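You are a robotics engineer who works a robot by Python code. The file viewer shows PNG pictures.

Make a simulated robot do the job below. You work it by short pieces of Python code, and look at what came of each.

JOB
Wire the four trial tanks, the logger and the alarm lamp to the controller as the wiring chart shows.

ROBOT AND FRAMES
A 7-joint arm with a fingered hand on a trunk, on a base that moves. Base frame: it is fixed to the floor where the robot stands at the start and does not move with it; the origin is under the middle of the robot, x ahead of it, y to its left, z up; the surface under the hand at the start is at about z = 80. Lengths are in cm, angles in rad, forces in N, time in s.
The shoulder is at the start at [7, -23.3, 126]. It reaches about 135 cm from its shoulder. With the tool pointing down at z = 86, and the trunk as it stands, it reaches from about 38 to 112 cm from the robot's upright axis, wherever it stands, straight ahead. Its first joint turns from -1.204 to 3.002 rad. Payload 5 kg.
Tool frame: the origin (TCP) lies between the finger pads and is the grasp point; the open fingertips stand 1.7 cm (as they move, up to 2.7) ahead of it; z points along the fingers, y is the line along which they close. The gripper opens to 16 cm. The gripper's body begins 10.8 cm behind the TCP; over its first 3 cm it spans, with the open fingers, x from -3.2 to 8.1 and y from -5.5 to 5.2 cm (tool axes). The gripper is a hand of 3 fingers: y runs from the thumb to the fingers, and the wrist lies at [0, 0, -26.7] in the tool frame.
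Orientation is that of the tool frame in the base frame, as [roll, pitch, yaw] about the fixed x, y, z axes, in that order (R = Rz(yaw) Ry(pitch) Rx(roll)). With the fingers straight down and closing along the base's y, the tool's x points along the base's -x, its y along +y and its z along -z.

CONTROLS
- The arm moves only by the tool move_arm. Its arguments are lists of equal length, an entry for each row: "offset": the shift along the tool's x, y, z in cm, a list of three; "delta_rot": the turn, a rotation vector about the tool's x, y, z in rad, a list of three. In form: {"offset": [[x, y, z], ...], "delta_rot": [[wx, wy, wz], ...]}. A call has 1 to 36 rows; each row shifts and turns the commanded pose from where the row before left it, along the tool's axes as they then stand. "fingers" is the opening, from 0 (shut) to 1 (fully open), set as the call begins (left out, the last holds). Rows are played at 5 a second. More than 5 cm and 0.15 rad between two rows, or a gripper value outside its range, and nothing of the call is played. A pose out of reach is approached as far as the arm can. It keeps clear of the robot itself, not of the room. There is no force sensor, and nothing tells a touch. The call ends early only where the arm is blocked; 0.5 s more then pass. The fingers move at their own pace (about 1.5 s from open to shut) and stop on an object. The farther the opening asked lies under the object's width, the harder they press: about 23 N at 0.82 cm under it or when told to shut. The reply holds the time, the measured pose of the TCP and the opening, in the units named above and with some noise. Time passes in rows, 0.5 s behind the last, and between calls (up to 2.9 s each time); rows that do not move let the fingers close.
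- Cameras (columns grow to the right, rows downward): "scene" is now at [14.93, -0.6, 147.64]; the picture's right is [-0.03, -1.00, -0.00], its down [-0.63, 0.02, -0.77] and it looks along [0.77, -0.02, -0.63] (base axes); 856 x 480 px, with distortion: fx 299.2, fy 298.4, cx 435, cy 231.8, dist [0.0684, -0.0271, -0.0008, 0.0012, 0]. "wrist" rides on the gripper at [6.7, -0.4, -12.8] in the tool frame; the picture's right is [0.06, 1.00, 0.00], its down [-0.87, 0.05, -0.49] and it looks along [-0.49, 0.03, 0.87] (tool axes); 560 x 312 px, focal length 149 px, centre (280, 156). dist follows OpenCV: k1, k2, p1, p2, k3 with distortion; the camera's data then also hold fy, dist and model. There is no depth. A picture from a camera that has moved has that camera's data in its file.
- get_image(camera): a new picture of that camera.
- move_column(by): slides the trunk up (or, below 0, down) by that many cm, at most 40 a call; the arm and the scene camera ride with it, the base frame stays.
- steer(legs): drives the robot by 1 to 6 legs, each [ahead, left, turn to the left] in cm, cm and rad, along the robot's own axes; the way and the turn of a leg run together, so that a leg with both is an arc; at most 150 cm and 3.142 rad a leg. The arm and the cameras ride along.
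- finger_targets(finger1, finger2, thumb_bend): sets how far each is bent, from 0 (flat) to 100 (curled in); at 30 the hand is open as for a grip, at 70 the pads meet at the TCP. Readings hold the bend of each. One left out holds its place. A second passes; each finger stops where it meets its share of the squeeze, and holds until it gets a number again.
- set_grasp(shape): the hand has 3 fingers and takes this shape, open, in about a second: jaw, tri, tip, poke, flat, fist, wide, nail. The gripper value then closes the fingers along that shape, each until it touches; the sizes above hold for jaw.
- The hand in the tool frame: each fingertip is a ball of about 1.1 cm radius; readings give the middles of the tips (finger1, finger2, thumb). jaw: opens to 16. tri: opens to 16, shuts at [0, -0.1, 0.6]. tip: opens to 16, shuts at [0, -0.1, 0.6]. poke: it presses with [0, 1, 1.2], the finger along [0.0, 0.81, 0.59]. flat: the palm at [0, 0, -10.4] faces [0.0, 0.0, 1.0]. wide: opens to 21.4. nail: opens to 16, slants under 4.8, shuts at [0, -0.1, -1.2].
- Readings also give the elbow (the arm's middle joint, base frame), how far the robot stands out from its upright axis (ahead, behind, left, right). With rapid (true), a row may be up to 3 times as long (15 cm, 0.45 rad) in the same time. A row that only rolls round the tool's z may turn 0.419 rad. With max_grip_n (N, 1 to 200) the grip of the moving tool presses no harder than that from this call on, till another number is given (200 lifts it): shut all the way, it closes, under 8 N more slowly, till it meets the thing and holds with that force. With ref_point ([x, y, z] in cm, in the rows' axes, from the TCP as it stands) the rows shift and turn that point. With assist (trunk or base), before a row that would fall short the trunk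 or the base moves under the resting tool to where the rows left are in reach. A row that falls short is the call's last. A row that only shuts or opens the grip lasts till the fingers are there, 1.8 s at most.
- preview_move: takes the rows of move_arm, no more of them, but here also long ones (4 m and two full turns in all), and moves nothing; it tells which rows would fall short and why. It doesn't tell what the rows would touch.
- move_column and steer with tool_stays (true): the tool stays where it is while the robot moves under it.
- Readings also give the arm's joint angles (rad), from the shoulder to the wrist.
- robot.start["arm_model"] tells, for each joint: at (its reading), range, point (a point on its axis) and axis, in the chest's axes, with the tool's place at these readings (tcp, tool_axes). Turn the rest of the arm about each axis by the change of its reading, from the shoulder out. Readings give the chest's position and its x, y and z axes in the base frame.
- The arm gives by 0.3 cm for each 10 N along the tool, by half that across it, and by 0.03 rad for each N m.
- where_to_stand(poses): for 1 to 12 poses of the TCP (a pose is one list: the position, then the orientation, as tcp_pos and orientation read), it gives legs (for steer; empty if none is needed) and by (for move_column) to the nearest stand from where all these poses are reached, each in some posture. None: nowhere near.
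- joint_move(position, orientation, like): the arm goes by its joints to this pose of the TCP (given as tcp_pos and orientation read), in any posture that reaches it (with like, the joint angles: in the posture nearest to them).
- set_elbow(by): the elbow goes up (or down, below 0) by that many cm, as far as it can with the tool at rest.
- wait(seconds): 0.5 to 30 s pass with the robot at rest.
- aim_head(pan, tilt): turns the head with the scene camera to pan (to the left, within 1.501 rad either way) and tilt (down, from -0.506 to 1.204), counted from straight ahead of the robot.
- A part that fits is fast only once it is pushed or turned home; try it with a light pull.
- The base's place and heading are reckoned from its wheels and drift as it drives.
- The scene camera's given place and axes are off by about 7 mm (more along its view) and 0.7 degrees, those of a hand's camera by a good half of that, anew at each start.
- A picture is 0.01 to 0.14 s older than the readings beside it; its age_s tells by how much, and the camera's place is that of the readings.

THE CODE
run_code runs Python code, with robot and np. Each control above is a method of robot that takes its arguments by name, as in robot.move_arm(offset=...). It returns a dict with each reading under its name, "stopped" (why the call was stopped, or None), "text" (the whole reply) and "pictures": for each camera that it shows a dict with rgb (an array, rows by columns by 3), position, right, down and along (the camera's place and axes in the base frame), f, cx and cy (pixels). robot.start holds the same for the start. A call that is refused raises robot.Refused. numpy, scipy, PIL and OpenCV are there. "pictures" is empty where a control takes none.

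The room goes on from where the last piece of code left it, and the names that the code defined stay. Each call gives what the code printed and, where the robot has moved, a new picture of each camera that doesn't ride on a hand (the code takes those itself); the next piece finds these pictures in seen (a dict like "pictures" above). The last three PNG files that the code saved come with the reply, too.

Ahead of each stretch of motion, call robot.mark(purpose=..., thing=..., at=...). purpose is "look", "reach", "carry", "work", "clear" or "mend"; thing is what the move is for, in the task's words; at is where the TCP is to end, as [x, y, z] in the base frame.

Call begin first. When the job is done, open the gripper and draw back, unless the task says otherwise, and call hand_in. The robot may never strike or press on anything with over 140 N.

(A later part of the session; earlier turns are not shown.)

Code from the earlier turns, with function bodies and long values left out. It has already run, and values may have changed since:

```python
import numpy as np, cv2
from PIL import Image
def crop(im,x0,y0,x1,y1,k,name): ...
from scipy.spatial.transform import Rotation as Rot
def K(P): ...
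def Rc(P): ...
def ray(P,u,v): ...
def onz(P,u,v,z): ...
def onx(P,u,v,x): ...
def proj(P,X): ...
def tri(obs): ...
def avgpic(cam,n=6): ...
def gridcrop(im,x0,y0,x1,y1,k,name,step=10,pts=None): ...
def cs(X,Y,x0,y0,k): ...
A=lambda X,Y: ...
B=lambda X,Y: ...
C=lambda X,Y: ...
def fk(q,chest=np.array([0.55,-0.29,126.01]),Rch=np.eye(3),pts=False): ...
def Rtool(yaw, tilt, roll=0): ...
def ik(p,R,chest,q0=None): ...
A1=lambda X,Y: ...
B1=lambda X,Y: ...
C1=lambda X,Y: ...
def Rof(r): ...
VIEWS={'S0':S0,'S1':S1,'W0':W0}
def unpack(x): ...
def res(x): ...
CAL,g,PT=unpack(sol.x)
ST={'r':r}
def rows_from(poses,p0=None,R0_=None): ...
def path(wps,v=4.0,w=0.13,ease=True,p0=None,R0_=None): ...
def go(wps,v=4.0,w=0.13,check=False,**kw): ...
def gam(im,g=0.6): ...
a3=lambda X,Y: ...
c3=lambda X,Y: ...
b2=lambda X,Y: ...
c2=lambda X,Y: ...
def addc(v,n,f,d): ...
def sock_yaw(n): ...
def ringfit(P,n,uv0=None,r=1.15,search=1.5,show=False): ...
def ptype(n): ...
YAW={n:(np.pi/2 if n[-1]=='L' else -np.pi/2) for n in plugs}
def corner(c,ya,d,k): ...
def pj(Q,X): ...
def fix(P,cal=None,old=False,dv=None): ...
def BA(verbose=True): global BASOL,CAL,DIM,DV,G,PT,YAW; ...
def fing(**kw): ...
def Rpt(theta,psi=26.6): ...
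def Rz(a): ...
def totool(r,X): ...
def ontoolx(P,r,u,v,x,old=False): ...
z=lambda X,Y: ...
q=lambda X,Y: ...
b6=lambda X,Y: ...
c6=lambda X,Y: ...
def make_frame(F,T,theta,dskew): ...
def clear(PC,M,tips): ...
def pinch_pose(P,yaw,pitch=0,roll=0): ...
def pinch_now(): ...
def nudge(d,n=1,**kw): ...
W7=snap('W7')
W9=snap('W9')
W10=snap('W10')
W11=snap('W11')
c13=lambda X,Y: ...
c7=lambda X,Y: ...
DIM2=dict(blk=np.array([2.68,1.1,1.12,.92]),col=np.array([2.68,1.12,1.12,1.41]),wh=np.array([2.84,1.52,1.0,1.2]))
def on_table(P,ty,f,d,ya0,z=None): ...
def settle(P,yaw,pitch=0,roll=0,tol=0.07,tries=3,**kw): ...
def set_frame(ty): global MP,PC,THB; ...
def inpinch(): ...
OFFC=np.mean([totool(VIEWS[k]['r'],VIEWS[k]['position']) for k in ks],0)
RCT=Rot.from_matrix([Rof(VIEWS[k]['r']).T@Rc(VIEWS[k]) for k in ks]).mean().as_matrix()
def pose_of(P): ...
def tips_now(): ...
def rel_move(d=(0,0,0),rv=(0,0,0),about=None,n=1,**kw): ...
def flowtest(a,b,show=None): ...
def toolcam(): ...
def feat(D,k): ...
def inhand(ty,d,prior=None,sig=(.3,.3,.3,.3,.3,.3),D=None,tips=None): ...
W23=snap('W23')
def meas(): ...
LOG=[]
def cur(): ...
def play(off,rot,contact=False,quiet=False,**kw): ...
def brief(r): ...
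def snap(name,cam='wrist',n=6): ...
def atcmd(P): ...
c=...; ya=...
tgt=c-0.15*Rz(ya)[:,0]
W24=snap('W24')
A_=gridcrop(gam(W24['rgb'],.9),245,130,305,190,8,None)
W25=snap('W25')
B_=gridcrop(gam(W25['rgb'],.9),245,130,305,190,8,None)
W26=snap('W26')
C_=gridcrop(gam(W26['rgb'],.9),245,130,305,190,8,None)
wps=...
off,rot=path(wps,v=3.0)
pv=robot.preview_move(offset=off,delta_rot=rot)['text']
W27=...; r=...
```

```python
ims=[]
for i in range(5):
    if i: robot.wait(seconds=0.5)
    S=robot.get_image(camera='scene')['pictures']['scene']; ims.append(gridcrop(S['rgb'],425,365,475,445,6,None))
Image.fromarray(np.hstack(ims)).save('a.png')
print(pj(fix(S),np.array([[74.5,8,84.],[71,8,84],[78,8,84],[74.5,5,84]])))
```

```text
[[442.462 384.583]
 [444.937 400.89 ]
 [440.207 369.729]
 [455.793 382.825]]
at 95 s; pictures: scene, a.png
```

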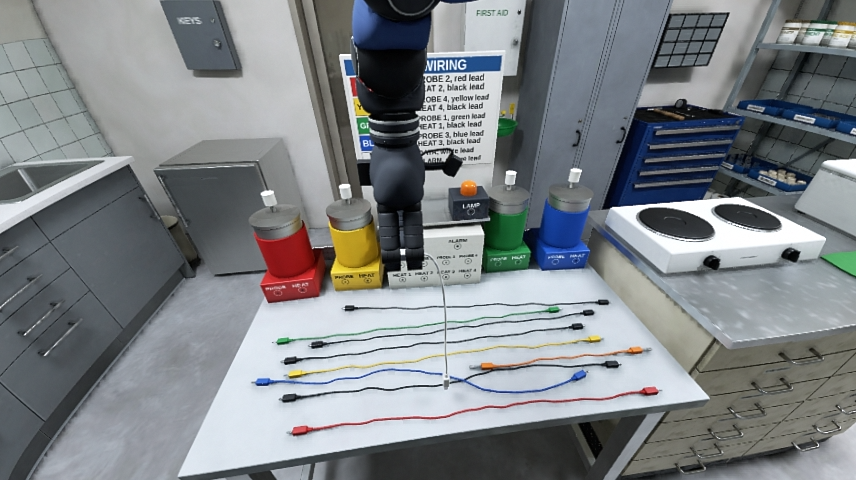

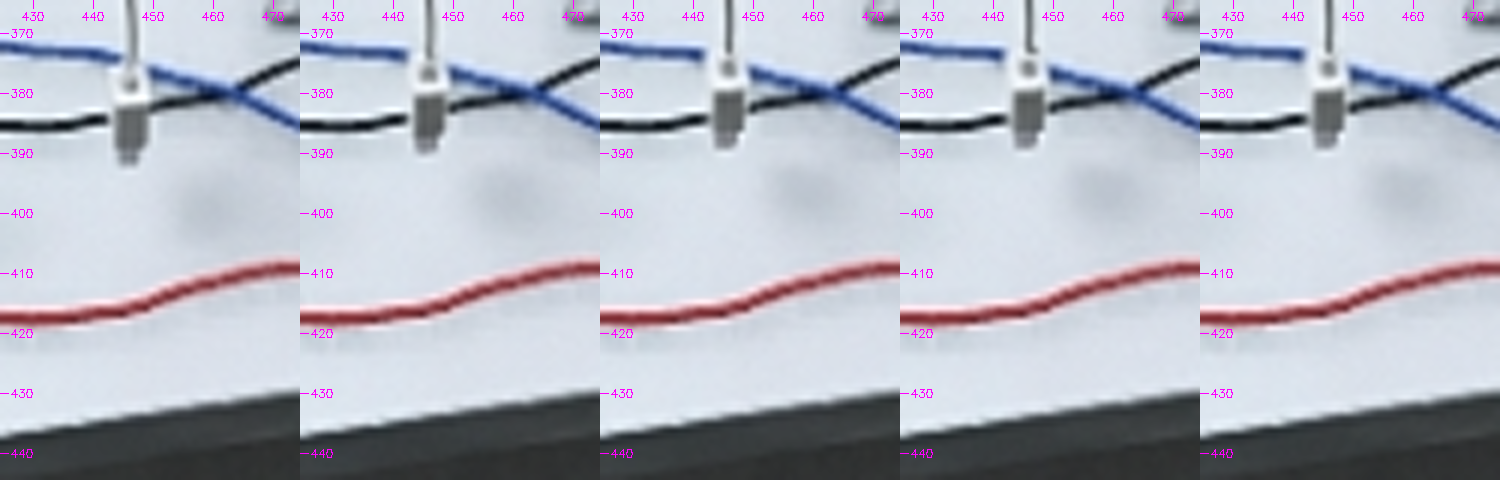

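```python
wps=[((74.9,16,117),Rtool(90,1)),((74.9,22,109),Rtool(90,1)),((74.9,31,98.5),Rtool(90,1)),((74.9,41,88),Rtool(90,1)),((74.9,48,82),Rtool(90,1))]
r=go(wps,v=2.5)
r=go([((74.9,48.8,80.45),Rtool(90,1))],v=1.0)
robot.mark(purpose='clear',thing='white lead',at=[74.9,48.8,86])
r=play([[0,0,0]],[[0,0,0]],fingers=0.225,max_grip_n=200)
robot.mark(purpose='reach',thing='black lead',at=[103.5,31.2,81.6])
r=go([((75.2,48.5,84),Rtool(90,2)),((88,40,89),Rtool(100,12))],v=3.5)
r=fing(finger2=60,thumb_bend=45)
S28=snap('S28','scene'); W28=snap('W28'); crop(gam(W28['rgb'],.8),0,0,560,312,2,'b.png')
```

```text
t 100.6 meas-cmd [ 0.06  0.22 -0.15] [ 0.   0.2 -0. ] tcp [74.95 48.2  81.87] tips [[1.55, 1.37, -1.17], [-1.5, 1.38, -1.33], [0.07, -1.83, -1.37]] w 0.99 
t 101.5 meas-cmd [-0.07  0.01  0.01] [-0.2 -0.1  0. ] tcp [74.86 48.8  80.45] tips [[1.5, 1.36, -1.08], [-1.5, 1.38, -1.33], [-0.02, -1.73, -1.32]] w 0.93 
t 102.8 meas-cmd [-0.02  0.    0.01] [-0.  -0.2  0. ] tcp [74.86 48.81 80.46] tips [[1.54, 2.74, -1.17], [-1.5, 2.78, -1.08], [-0.05, -3.13, -1.22]] w 3.33 
t 105.3 meas-cmd [ 0.05  0.04 -0.05] [ 0.  -0.   0.1] tcp [88.03 40.03 88.96] tips [[1.54, 2.74, -1.17], [-1.5, 2.78, -1.08], [0.06, -3.08, -1.2]] w 3.33 
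t 106.6 bend [66.0, 67.0, 42.0] tips [[1.54, 2.74, -1.17], [-1.45, 2.07, 0.01], [0.04, -4.61, -0.25]] d 6.85
at 107 s; pictures: scene, b.png
```

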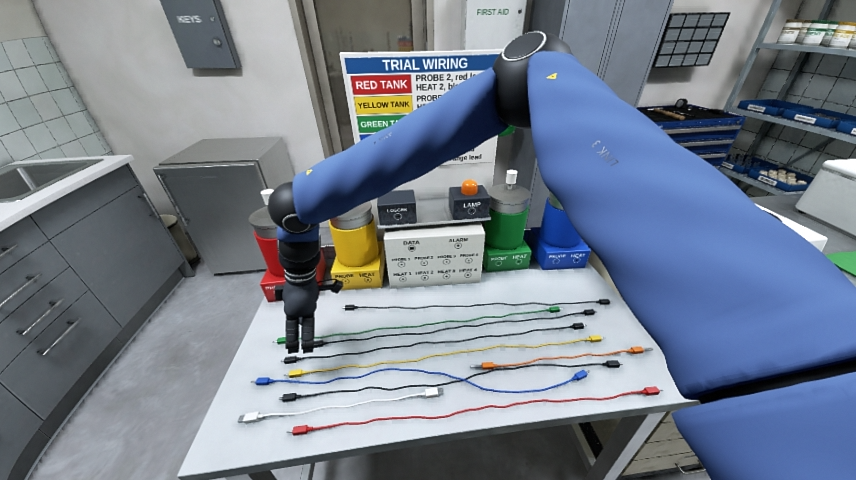

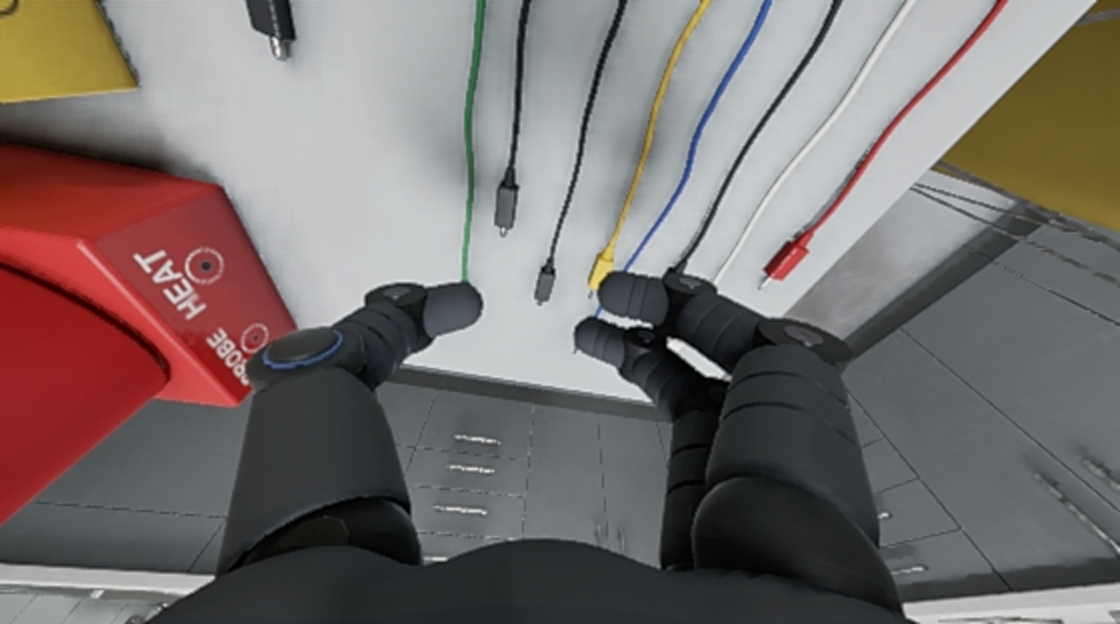

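```python
F=np.array([-1.5,1.2,.62]); T=np.array([.03,-1.33,.48])
PC,MP=make_frame(F,T,20,8)
MP=MP@Rot.from_euler('x',2,degrees=True).as_matrix()
def pinch_now():
    p,R=cur(); M=R@MP; e=Rot.from_matrix(M).as_euler('ZYX',degrees=True); return p+R@PC,np.array([e[0],-e[1],e[2]])
ya=np.degrees(YAW['blk4L']); c=PT['blk4L']
hov=c-0.35*Rz(ya)[:,0]+[-.3,0,0]; hov[2]=84
r=go([pinch_pose((97,35,88),ya),pinch_pose(hov,ya)],v=3.5); brief(r)
r=fing(finger2=70,thumb_bend=63); print(inpinch()); print(((np.array([F,T])-PC)@MP).round(2))
def overlay(P,c,ya,ty,name,box=(245,110,315,180),k=12,g=.6):
    pts=pj(fix(atcmd(P)),np.array([corner(c,np.radians(ya),DIM2[ty],k_) for k_ in [(-1,-1,1),(-1,1,1),(1,-1,1),(1,1,1),(-1,-1,-1),'t']]))
    return gridcrop(gam(P['rgb'],g),*box,k,name,pts=pts)
WH=snap('Wh1'); overlay(WH,c,ya,'blk','a.png'); crop(gam(WH['rgb'],.8),0,0,560,312,2,'b.png')
```

```text
t 108.4 meas-cmd [ 0.04 -0.09  0.18] [0.2 0.1 0.2] tcp [103.39  30.88  84.42] tips [[1.54, 2.74, -1.17], [-1.44, 2.99, 0.57], [-0.04, -6.18, 0.49]] w 7.75 
t 108.4 bend [66.0, 60.0, 44.0] tips [[1.54, 2.74, -1.17], [-1.44, 2.99, 0.57], [-0.04, -6.18, 0.49]] d 9.28 
t 109.3 bend [66.0, 69.0, 63.0] tips [[1.54, 2.74, -1.17], [-1.5, 1.23, 0.63], [0.05, -2.62, 0.48]] d 4.15 
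[[-3.61  1.67  0.45]
 [ 0.2   1.49 -0.07]
 [ 0.26 -2.65  0.27]]
[[ 0.21  1.46 -0.05]
 [-0.21 -1.46  0.05]]
at 109 s; pictures: scene, a.png, b.png
```

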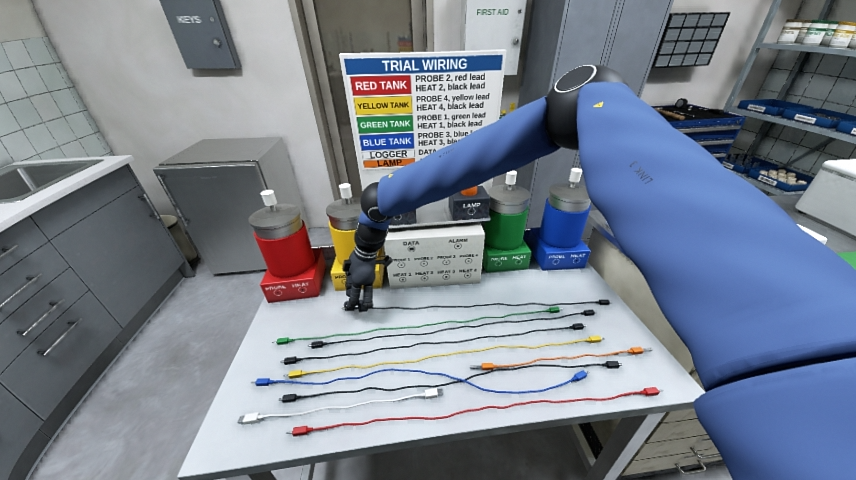

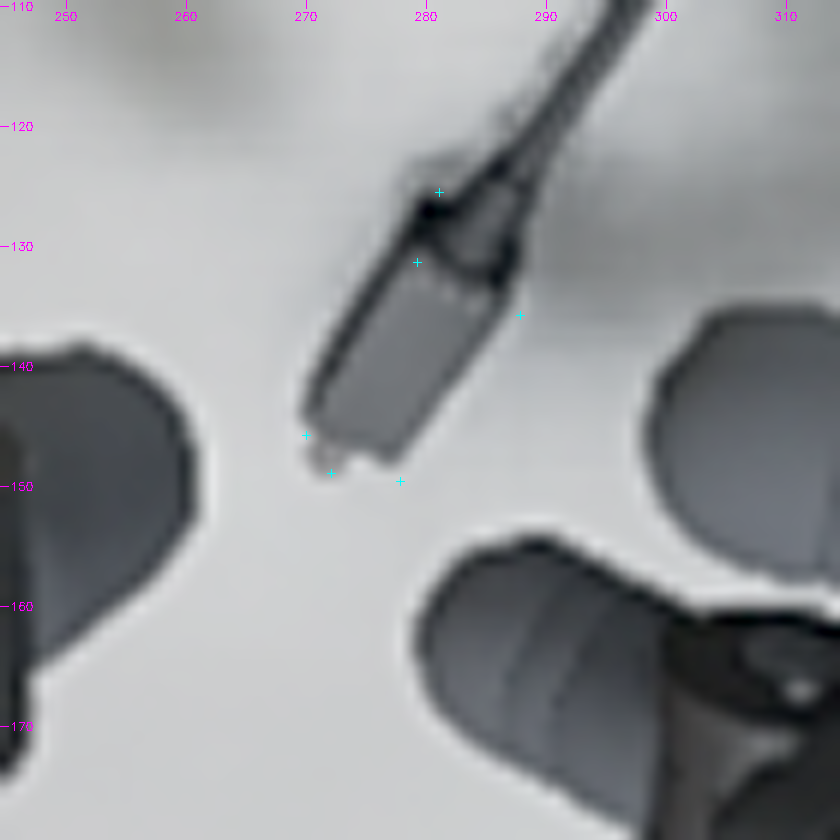

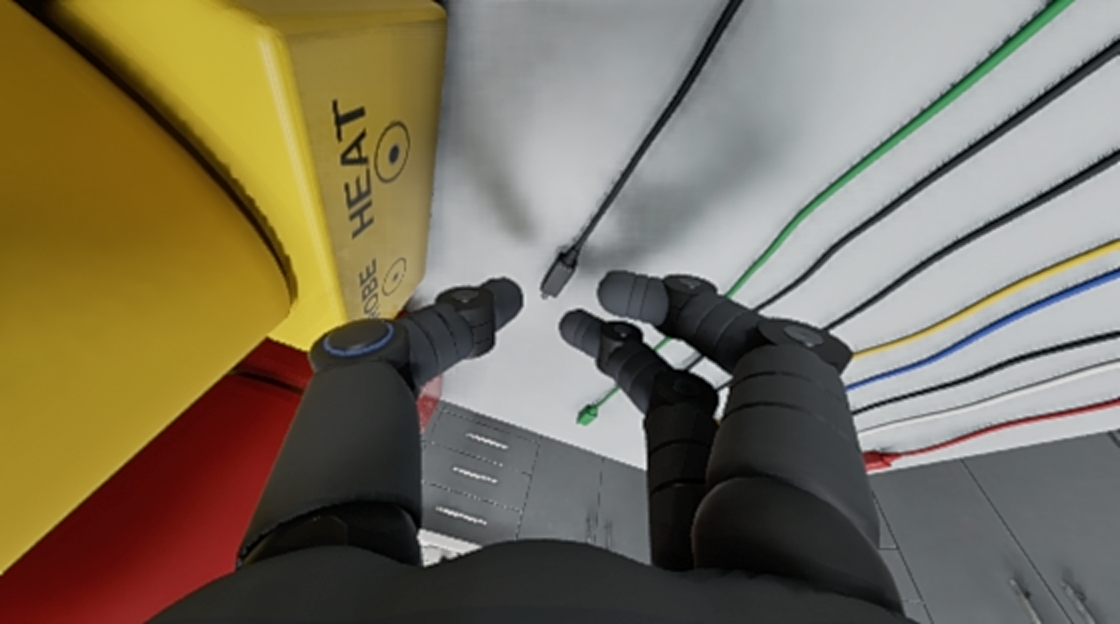

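```python
def hc(X,Y): return cs(X,Y,245,110,12)
c,ya=on_table(atcmd(WH),'blk',hc,{(-1,-1,1):(419,258),(-1,1,1):(514,303),(1,-1,1):(308,428),(1,1,1):(394,465),(-1,-1,-1):(422,200),'t':(325,465)},ya)
def tri_crop(Ps,name,g=.6,box=(252,130,304,182),k=9):
    Image.fromarray(np.hstack([gridcrop(gam(P['rgb'],g),*box,k,None,step=5) for P in Ps])).save(name)
def pick(c,ya,thing,back=.35,z=81.2,side=.25,thumb=70,pitch=0,roll=0,wide=.25,lift=(-.8,0,3.5)):
    a,l=Rz(ya)[:,0],Rz(ya)[:,1]; t=c-back*a+side*l; t[2]=z
    robot.mark(purpose='reach',thing=thing,at=pinch_pose(t,ya,pitch,roll)[0].round(1).tolist())
    go([pinch_pose(t+wide*l+[0,0,1.3],ya,pitch,roll),pinch_pose(t+wide*l+[0,0,.45],ya,pitch,roll),pinch_pose(t,ya,pitch,roll)+(.4,)],v=1.0,w=.08,contact=True)
    A=snap('g0'); fing(thumb_bend=thumb); B=snap('g1')
    robot.mark(purpose='carry',thing=thing,at=(cur()[0]+Rz(ya)@lift).round(1).tolist())
    r=rel_move(Rz(ya)@np.array(lift),n=4); brief(r); C=snap('g2'); return A,B,C
Ps=pick(c,ya,'black lead'); tri_crop(Ps,'a.png')
```

```text
plug [103.62  32.11] yaw 84.6 res [-0.7 -0.3  0.   0.5 -0.6  0.2  0.1  0.9  0.9 -1.2  0.1  0.3]
t 110.8 meas-cmd [-0.01 -0.11  0.06] [ 0.2  0.  -0. ] tcp [103.49  30.92  81.48] tips [[1.54, 2.74, -1.17], [-1.61, 1.0, 0.61], [0.04, -2.59, 0.49]] w 4.37 
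t 112.2 bend [66.0, 68.0, 69.0] tips [[1.54, 2.74, -1.17], [-1.49, 1.48, 0.74], [0.0, -1.09, 0.31]] d 3.00 
t 113.9 meas-cmd [-0.06 -0.19 -0.16] [ 0.2  0.  -0.1] tcp [103.38  30.03  84.9 ] tips [[1.54, 2.74, -1.17], [-1.63, 0.95, 0.55], [0.02, -1.15, 0.52]] w 3.09 
t 113.9 bend [66.0, 70.0, 70.0] tips [[1.54, 2.74, -1.17], [-1.63, 0.95, 0.55], [0.02, -1.15, 0.52]] d 2.67
at 114 s; pictures: scene, a.png
```

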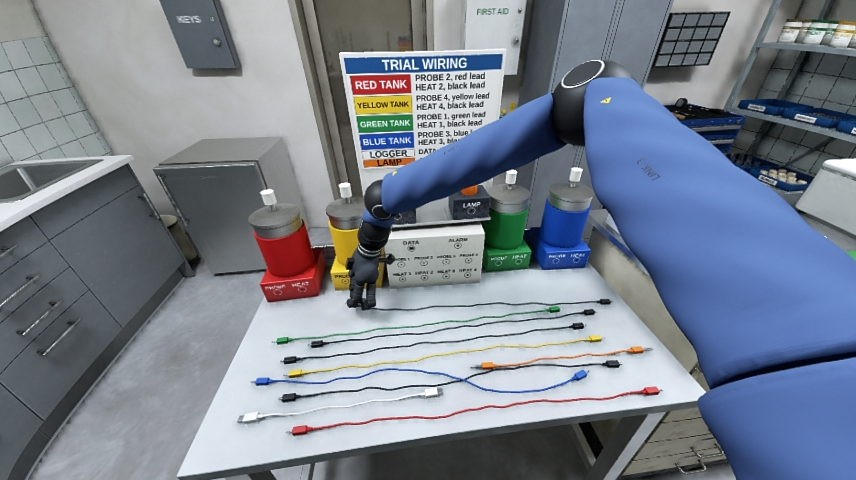

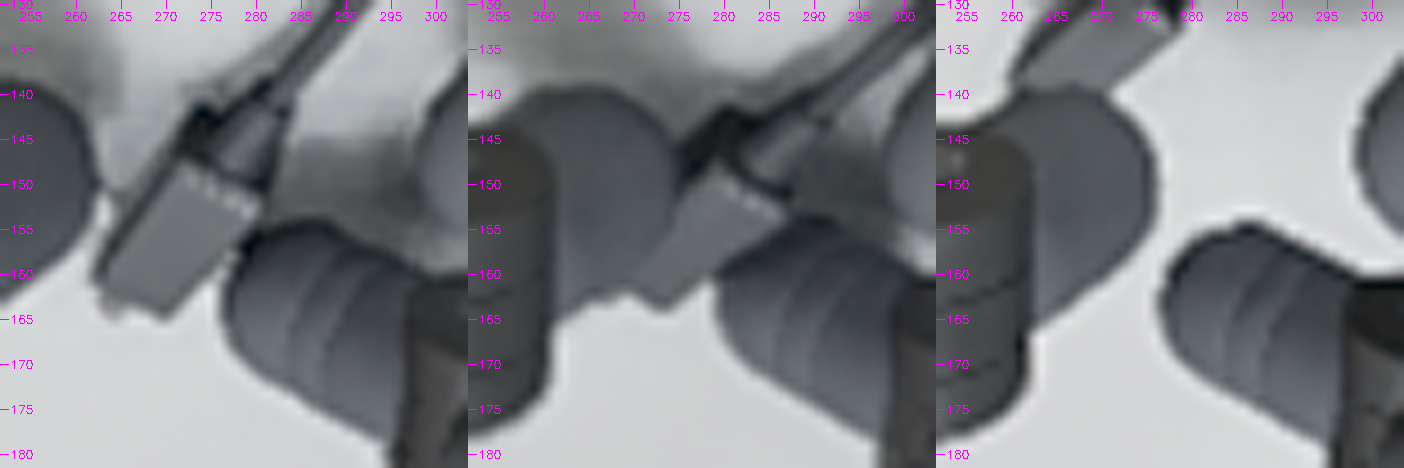

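```python
g0,g1,g2=Ps
def t3(i,X,Y): return cs(X-468*i,Y,252,130,9)
PCs,MPs=PC,MP
print('g0'); x=inhand('blk',{(-1,-1,1):t3(0,182,158),(-1,1,1):t3(0,266,205),(1,-1,1):t3(0,95,279),(1,1,1):t3(0,167,322),(-1,-1,-1):t3(0,200,101),'t':t3(0,113,310),'r':t3(0,273,96)},sig=(.5,.5,.5,.5,.01,.01),tips=g0['r']['fingertips'])
print('g1'); x=inhand('blk',{(-1,-1,1):t3(1,712,166),(-1,1,1):t3(1,793,209),(1,1,1):t3(1,666,314),(-1,-1,-1):t3(1,730,103),'r':t3(1,817,109)},sig=(.5,.5,.5,.5,.05,.05),tips=g1['r']['fingertips'])
print('W7'); x=inhand('or',{(-1,-1,1):c7(557,481),(-1,1,1):c7(667,535),(1,-1,1):c7(468,632),(1,1,1):c7(558,671),(-1,-1,-1):c7(580,422),'t':c7(433,731),'r':c7(672,416)},sig=(.5,.5,.5,.5,.05,.05),tips=W7['r']['fingertips'])
print('W9'); x=inhand('or',{(-1,-1,1):(281,149.6),(-1,1,1):(290.5,155),(1,1,1):(276.7,167),(-1,-1,-1):(283.3,142.3),'t':(264.3,170.5),'r':(292.6,142.6)},sig=(.5,.5,.5,.5,.5,.5),tips=W9['r']['fingertips'])
print('W10'); x=inhand('or',{(-1,-1,1):(286,152),(-1,1,1):(295.7,154.3),(-1,-1,-1):(286,142),'r':(297.6,142.8)},prior=x,sig=(.1,.5,.1,.5,.1,.5),tips=W10['r']['fingertips'])
overlay(g2,c,ya,'blk','a.png')
```

```text
g0
centre [ 1.01 -0.44 -1.06] yaw,pitch,roll [-1.8  0.1  0.1] sd [0.15 0.04 0.14] [0.6 0.5 0.6] res [-0.3  0.6 -0.4  0.1 -0.2  0.5  0.1 -0.2  0.1 -0.   0.2 -0.5  0.6 -0.7]
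tips in plug frame [[-4.68, 1.98, 1.52], [-0.69, 1.75, 1.09], [-0.68, -2.19, 1.32]]
g1
centre [ 0.73  0.04 -1.17] yaw,pitch,roll [-8.9 -0.7 -1.2] sd [0.21 0.06 0.2 ] [1.  1.5 1.9] res [ 0.1  0.1 -0.5  0.6  0.1 -0.  -0.  -0.1  0.4 -0.6]
tips in plug frame [[-4.55, 0.91, 1.58], [-0.86, 1.54, 0.98], [-0.86, -1.45, 1.31]]
W7
centre [ 0.63 -0.   -0.85] yaw,pitch,roll [ 0.3 -0.4 -0.5] sd [0.19 0.05 0.18] [0.5 0.9 1.6] res [ 0.4  1.  -0.6  0.4 -0.2 -0.3 -0.2 -0.2  0.2 -0.2  0.2  0.2  0.1 -0.9]
tips in plug frame [[-4.22, 1.76, 1.27], [-0.77, 2.43, 0.56], [-0.47, -2.46, 1.06]]
W9
centre [ 0.34  0.35 -0.77] yaw,pitch,roll [-4.7 -3.5  2.7] sd [0.21 0.06 0.2 ] [0.6 1.  2. ] res [-0.4 -0.  -0.5  0.4  0.7 -0.5  0.  -0.  -0.3  0.2  0.4 -0.1]
tips in plug frame [[-4.13, 1.1, 0.93], [-0.44, 1.57, 0.43], [-0.58, -1.38, 0.87]]
W10
centre [ 0.16  0.66 -0.91] yaw,pitch,roll [ -7.1  -4.6 -17.2] sd [0.08 0.08 0.08] [2.4 2.4 2.9] res [ 0.2 -0.4 -0.2  0.2 -0.2  0.6  0.1 -0.1]
tips in plug frame [[-3.99, 0.26, 1.18], [-0.5, 1.38, 0.99], [-0.85, -1.57, 0.81]]
at 114 s; pictures: a.png
```

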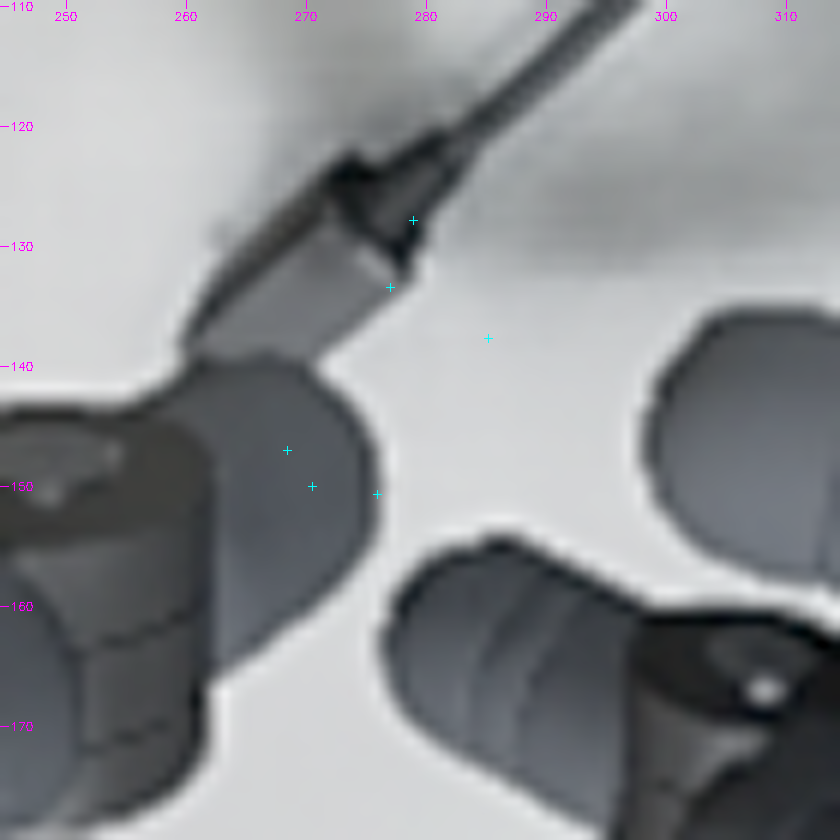

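```python
def corner(c,ya,d,k):
    a=np.array([np.cos(ya),np.sin(ya),0]); b=np.array([-a[1],a[0],0])
    if k=='t': return c+a*(d[0]/2+d[3])
    if k=='r': return c-a*(d[0]/2+1.2)
    return c+a*k[0]*d[0]/2+b*k[1]*d[1]/2+np.array([0,0,k[2]*d[2]/2])
DIM2['blk']=np.array([2.66,1.02,1.08,.92])
c,ya=on_table(atcmd(g2),'blk',hc,{(-1,-1,1):(330,217),(-1,1,1):(415,278),(-1,-1,-1):(350,152),(1,-1,-1):(182,340),'r':(452,146)},75)
robot.mark(purpose='mend',thing='black lead',at=[103.5,30.5,81.6])
F=np.array([-1.5,1.35,.64]); T=np.array([.02,-1.2,.5])
PC,MP=make_frame(F,T,19,8)
r=fing(finger2=62); print(inpinch())
a,l=Rz(ya)[:,0],Rz(ya)[:,1]; t=c-.3*a-.45*l; t[2]=81.1
go([pinch_pose(t+[0,0,1.6],ya,0,6)],v=1.2,w=.08)
WH=snap('Wh1b'); overlay(WH,c,ya,'blk','a.png')
```

```text
plug [104.78  31.79] yaw 73.4 res [-0.7  0.6 -0.8  0.6 -0.3  0.7  2.3 -2.7 -0.3  0.2]
t 114.8 bend [66.0, 62.0, 70.0] tips [[1.54, 2.74, -1.17], [-1.47, 2.61, 0.63], [0.02, -1.15, 0.52]] d 4.05 
[[-3.54  1.55  0.61]
 [-0.29  2.62 -0.16]
 [-0.22 -1.43 -0.03]]
t 116.3 meas-cmd [-0.14  0.2   0.02] [-0.1 -0.1 -0.1] tcp [105.22  30.58  82.99] tips [[1.54, 2.74, -1.17], [-1.47, 2.61, 0.63], [-0.07, -1.08, 0.5]] w 3.0
at 116 s; pictures: scene, a.png
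```

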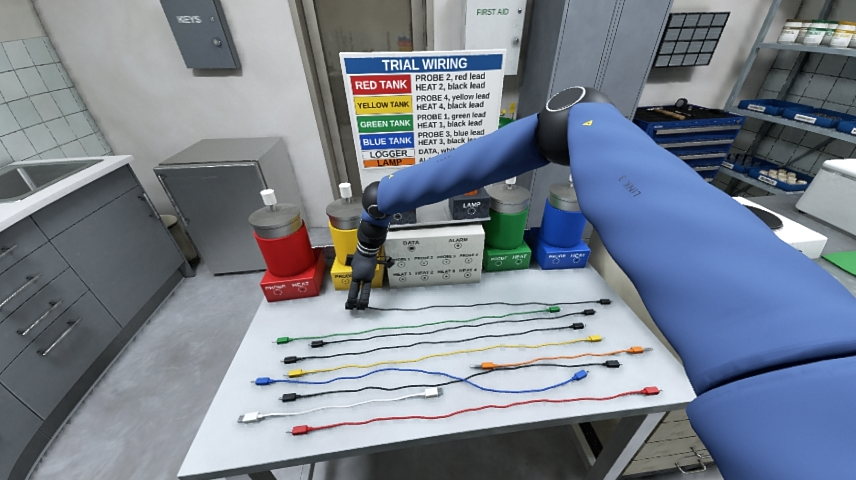

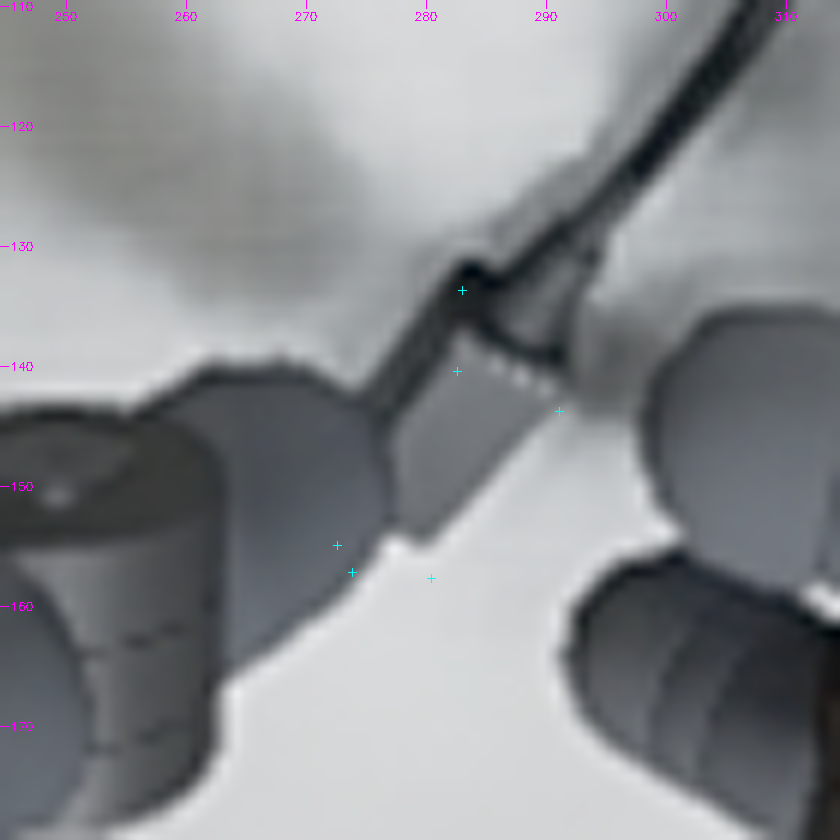

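```python
th=c-.2*a-1.95*l; th[2]=81.0
def pose_thumb(th,yaw,roll):
    p,R=pinch_pose([0,0,0],yaw,0,roll); return np.array(th)-R@T,R
go([pose_thumb(th+[0,0,1.9],50,5)],v=1.2,w=.1)
go([pose_thumb(th+[0,0,.8],50,5)],v=.6)
go([pose_thumb(th+[0,0,.1],50,5)],v=.4,contact=True)
pm,Rm=meas(); print('tips z',(pm+np.array(ST['r']['fingertips'])@Rm.T)[:,2])
WH=snap('Wh1c'); overlay(WH,c,ya,'blk','a.png')
```

```text
t 117.9 meas-cmd [ 0.08 -0.04 -0.06] [0.2 0.1 0.1] tcp [105.42  31.26  83.29] tips [[1.54, 2.74, -1.17], [-1.47, 2.61, 0.63], [-0.04, -1.22, 0.49]] w 3.07 
t 118.6 meas-cmd [ 0.08 -0.03 -0.03] [0.2 0.1 0.2] tcp [105.42  31.26  82.21] tips [[1.54, 2.74, -1.17], [-1.47, 2.61, 0.63], [-0.04, -1.22, 0.49]] w 3.07 
t 119.5 meas-cmd [ 0.15 -0.17  0.41] [ 0.2 -0.2  0.1] tcp [105.39  31.28  81.52] tips [[1.54, 2.74, -1.17], [-1.47, 2.61, 0.63], [0.02, -1.09, 0.41]] w 3.01 
tips z [82.367 81.704 81.591]
at 119 s; pictures: scene, a.png
```

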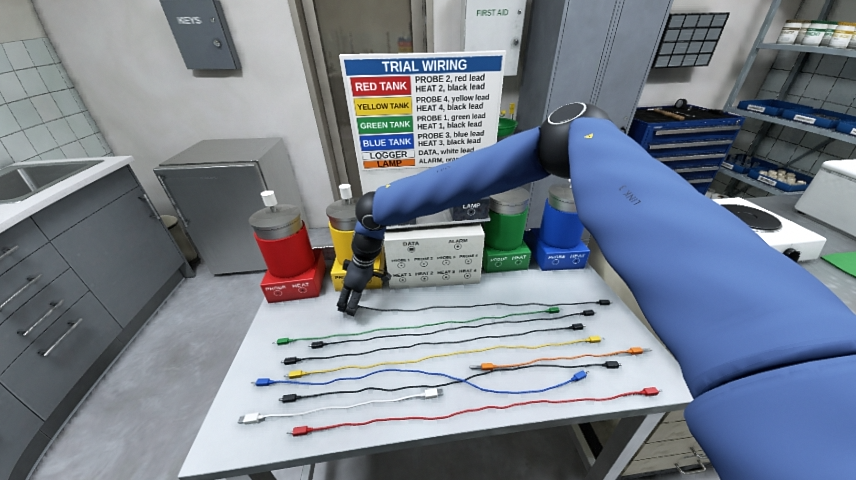

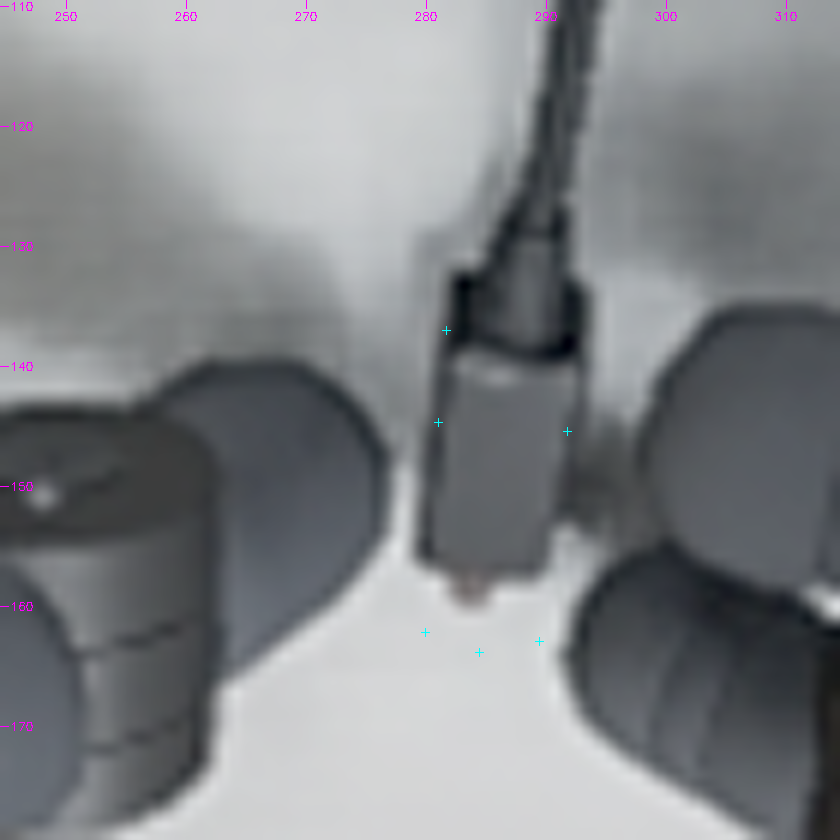

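```python
rel_move([0,0,.55])
tri_crop([W25,W26,W27],'a.png',g=1.3,box=(252,134,304,186))
tri_crop([W9,W10,W11],'b.png',g=.7,box=(258,128,310,180))
```

```text
t 120.2 meas-cmd [ 0.22 -0.13  0.  ] [ 0.1 -0.   0.2] tcp [105.45  31.24  82.07] tips [[1.54, 2.74, -1.17], [-1.47, 2.61, 0.63], [0.03, -1.49, 0.6]] w 3.43
at 120 s; pictures: scene, a.png, b.png
```

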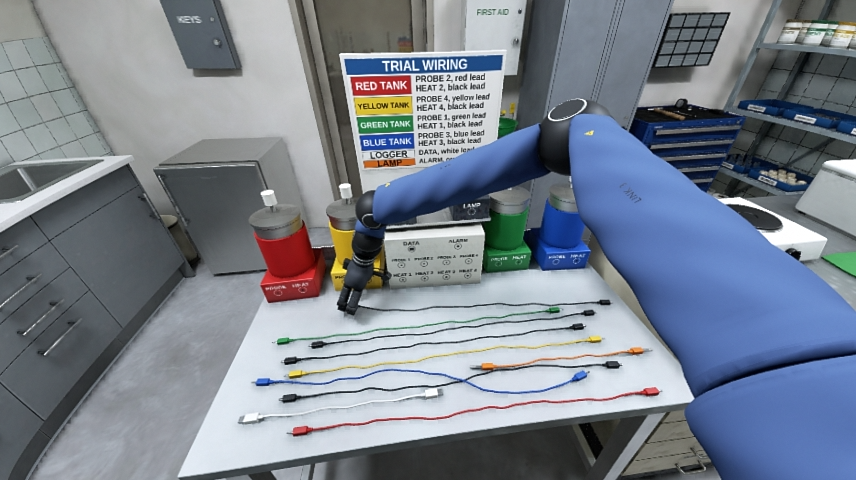

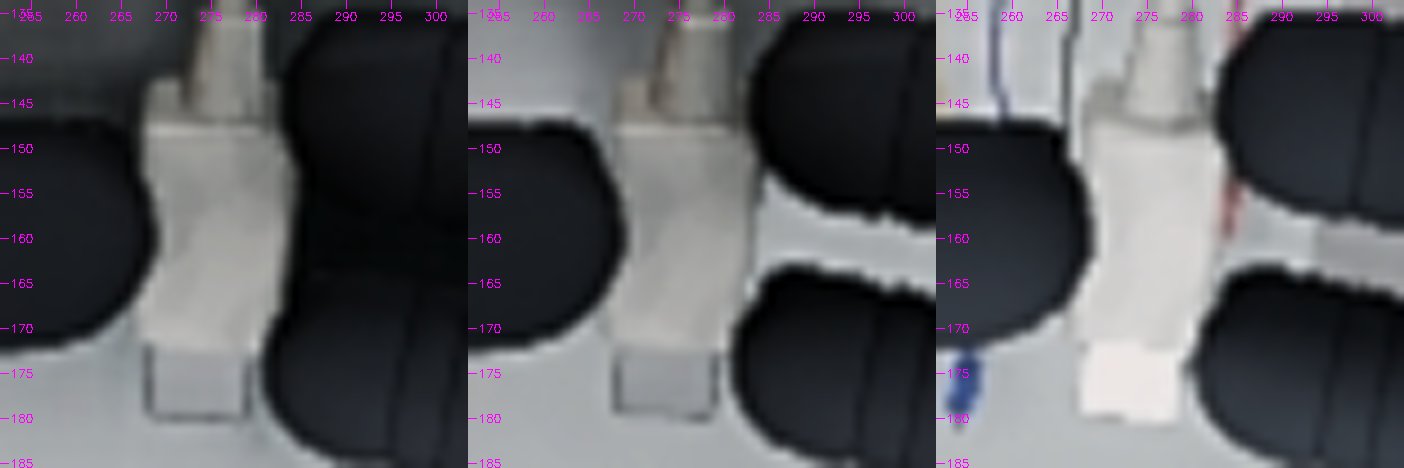

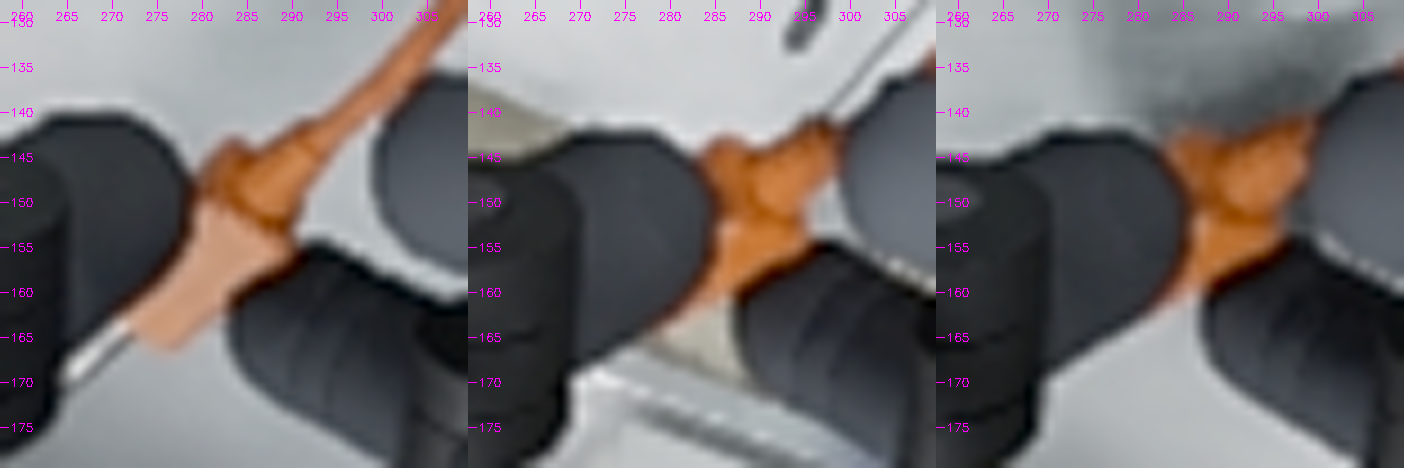

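```python
p,R=cur(); th=p+R@T
go([pose_thumb((th[0]-1.0,th[1]+.1,81.72),58,-1),pose_thumb((th[0]-2.5,th[1]+.3,81.7),78,-2)],v=1.0,w=.1)
WH=snap('Wh1d'); print(inpinch()); gridcrop(gam(WH['rgb'],.6),245,110,315,180,12,'a.png')
```

```text
t 122.1 meas-cmd [ 0.04  0.04 -0.01] [ 0.1 -0.  -0.1] tcp [102.96  30.97  81.98] tips [[1.54, 2.74, -1.17], [-1.47, 2.61, 0.63], [0.05, -1.17, 0.51]] w 3.06 
[[-3.54  1.55  0.61]
 [-0.29  2.62 -0.16]
 [-0.24 -1.46 -0.02]]
at 122 s; pictures: scene, a.png
```

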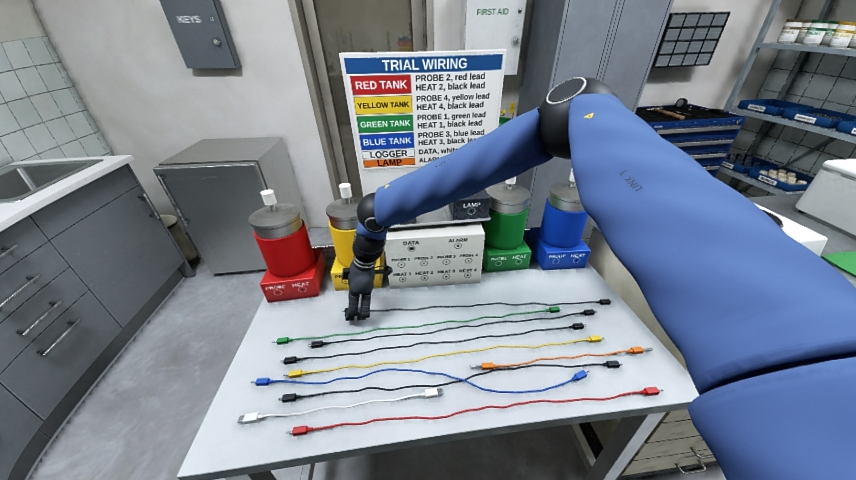

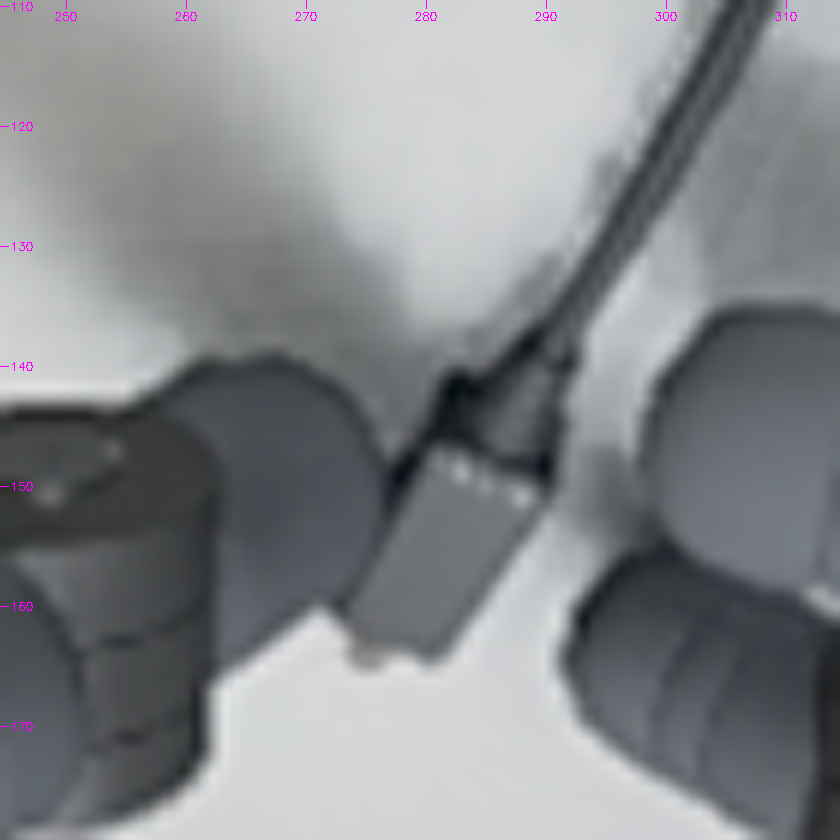

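```python
TZ=80.27
c,ya=on_table(atcmd(WH),'blk',hc,{(-1,-1,1):(434,445),(-1,1,1):(553,492),(1,-1,1):(335,622),(1,1,1):(440,670),(-1,-1,-1):(455,368),'t':(367,657),'r':(560,345)},80)
p,R=cur(); print('thumb rel',(p+R@T-c)@Rz(ya))
r=fing(finger2=66)
a,l=Rz(ya)[:,0],Rz(ya)[:,1]; th=c-.45*a-1.7*l; th[2]=81.47
go([pose_thumb(th,ya+2,-2)],v=.3,contact=True)
pm,Rm=meas(); print('tips z',(pm+np.array(ST['r']['fingertips'])@Rm.T)[:,2])
A=snap('g0'); fing(finger2=75); B=snap('g1')
robot.mark(purpose='carry',thing='black lead',at=[102,30,85])
r=rel_move(Rz(ya)@np.array([-.5,0,2.4]),n=4); brief(r); C=snap('g2'); tri_crop([A,B,C],'a.png')
```

```text
plug [102.54  32.01] yaw 82.5 res [ 0.3  0.3 -0.3  0.2  0.   0.7 -0.4  0.   0.4 -0.2 -0.2  0.4  0.1 -1.1]
thumb rel [-0.471 -1.712  0.887]
t 122.9 bend [66.0, 66.0, 70.0] tips [[1.54, 2.74, -1.17], [-1.55, 1.92, 0.57], [0.05, -1.17, 0.51]] d 3.48 
t 123.5 meas-cmd [-0.01 -0.05  0.04] [ 0.1  0.1 -0.3] tcp [103.    30.85  81.76] tips [[1.54, 2.74, -1.17], [-1.55, 1.92, 0.57], [0.05, -1.17, 0.51]] w 3.06 
tips z [82.011 81.397 81.483]
t 124.5 bend [66.0, 70.0, 70.0] tips [[1.54, 2.74, -1.17], [-1.52, 1.04, 0.45], [0.03, -1.24, 0.61]] d 2.76 
t 125.6 meas-cmd [ 0.03  0.08 -0.1 ] [ 0.1  0.1 -0.4] tcp [102.95  30.39  84.11] tips [[1.54, 2.74, -1.17], [-1.52, 1.26, 0.4], [0.05, -1.28, 0.57]] w 3.16 
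t 125.6 bend [66.0, 70.0, 70.0] tips [[1.54, 2.74, -1.17], [-1.52, 1.26, 0.4], [0.05, -1.28, 0.57]] d 2.99
at 126 s; pictures: scene, a.png
```

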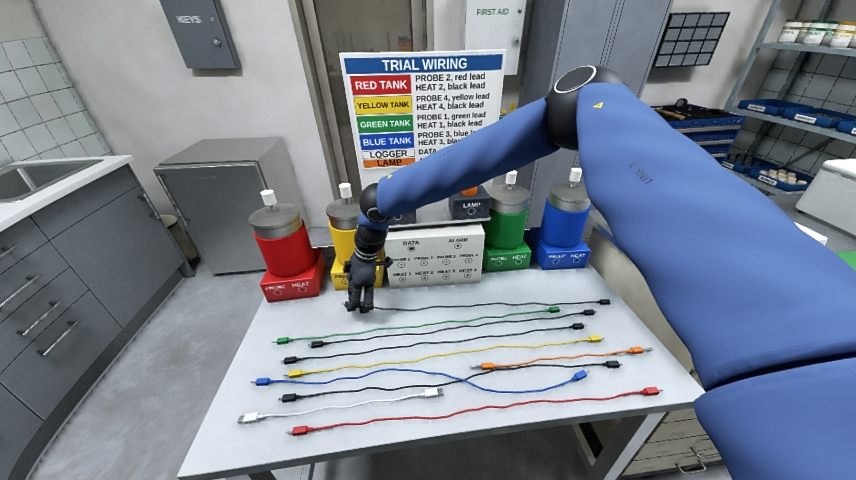

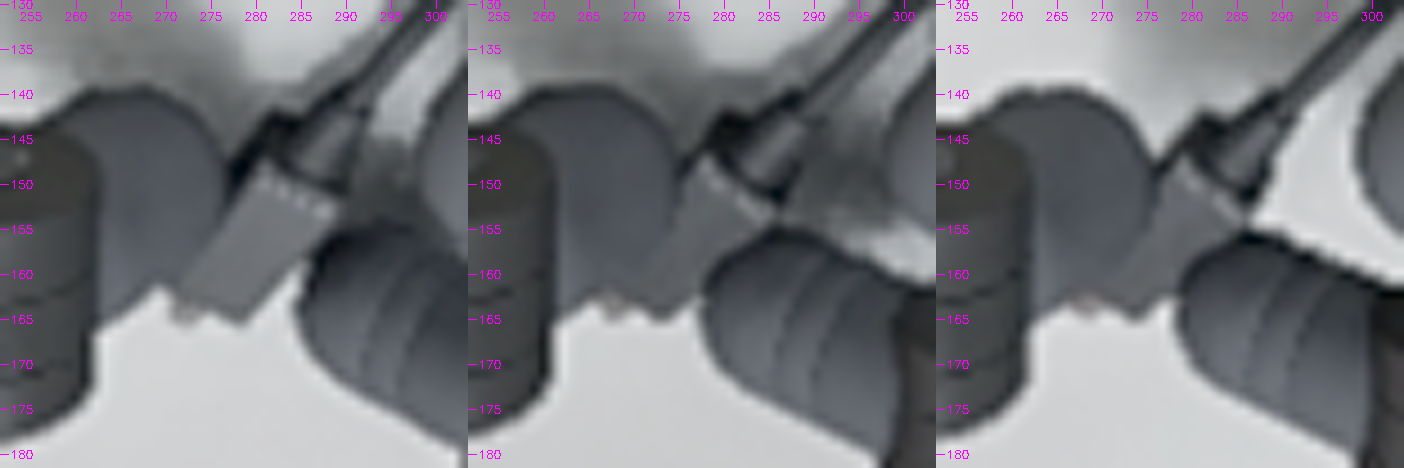

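```python
GR={}
def fit_hand(ty,d,z0,tips=None,sz=.05):
    x=inhand(ty,d,prior=[.2,0,z0,0,0,0],sig=(.5,.5,sz,.3,.06,.4),tips=tips)
    Rp=Rot.from_euler('ZYX',[x[3],-x[4],0]).as_matrix(); D=DIM2[ty]
    GR.update(ty=ty,x=x,R=MP@Rp,tip=PC+MP@(x[:3]+Rp@feat(D,'t')),L=D[3]); return x
xA=inhand('blk',{(-1,-1,1):t3(0,258,160),(-1,1,1):t3(0,345,203),(1,1,1):t3(0,243,326),(-1,-1,-1):t3(0,276,110),'t':t3(0,185,314),'r':t3(0,356,100)},prior=[.2,0,-.7,0,0,0],sig=(.5,.5,.02,.3,.02,.1))
x=fit_hand('blk',{(-1,-1,1):t3(2,1187,157),(-1,1,1):t3(2,1251,218),(1,1,1):t3(2,1140,321),(-1,-1,-1):t3(2,1207,113),'t':t3(2,1088,306),'r':t3(2,1283,104)},-.62,C['r']['fingertips'])
def tip_pose(n,gap,dy=0,dz=0,roll=0,dyaw=0,dpitch=0):
    ya=np.degrees(sock_yaw(n)); M=Rz(ya); X=PT[n]+M@np.array([-gap,dy,dz])
    R=Rz(ya+dyaw)@Rot.from_euler('y',-dpitch,degrees=True).as_matrix()@Rot.from_euler('x',roll,degrees=True).as_matrix()@GR['R'].T
    return X-R@GR['tip'],R
robot.mark(purpose='carry',thing='black lead',at=tip_pose('H3',-.9)[0].round(1).tolist())
wps=[pinch_pose((101,22,87),55),pinch_pose((101.5,8,86.5),12),tip_pose('H3',1.5)+(2.,)]
r=go(wps,v=3.2,check=True); brief(r)
WA=snap('H3a'); crop(gam(WA['rgb'],.8),0,0,560,312,2.5,'b.png'); gridcrop(gam(WA['rgb'],.6),245,125,305,185,14,'a.png',step=5)
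```

```text
centre [ 0.23  0.18 -0.71] yaw,pitch,roll [-0.2 -1.2  1.8] sd [0.03 0.02 0.02] [0.6 0.7 2. ] res [ 0.2  1.  -0.5  0.6 -0.3  0.2  0.1 -0.5  0.   0.2  0.3 -1.2]
centre [ 0.32 -0.06 -0.65] yaw,pitch,roll [-5.5 -2.4 10.8] sd [0.06 0.03 0.05] [0.7 0.9 2.1] res [-0.9  0.8  0.1 -0.1 -0.2  0.4  0.3 -0.6  0.1  0.   0.7 -0.3]
tips in plug frame [[-4.05, 1.41, 0.85], [-0.31, 1.58, 0.6], [-0.38, -1.4, 0.85]]
15 every row is in reach
fingertips at the last pose, as now bent (base frame): [[101.8, 3.4, 85.2], [105.5, 3.3, 85.0], [105.3, 0.4, 84.8]]
t 129.0 meas-cmd [-0.02 -0.05  0.14] [-0.2 -0.1  0.1] tcp [104.67   1.53  85.03] tips [[1.54, 2.74, -1.17], [-1.52, 1.26, 0.4], [-0.04, -1.2, 0.47]] w 3.13 
t 129.0 bend [66.0, 70.0, 70.0] tips [[1.54, 2.74, -1.17], [-1.52, 1.26, 0.4], [-0.04, -1.2, 0.47]] d 2.87
at 129 s; pictures: scene, b.png, a.png
```

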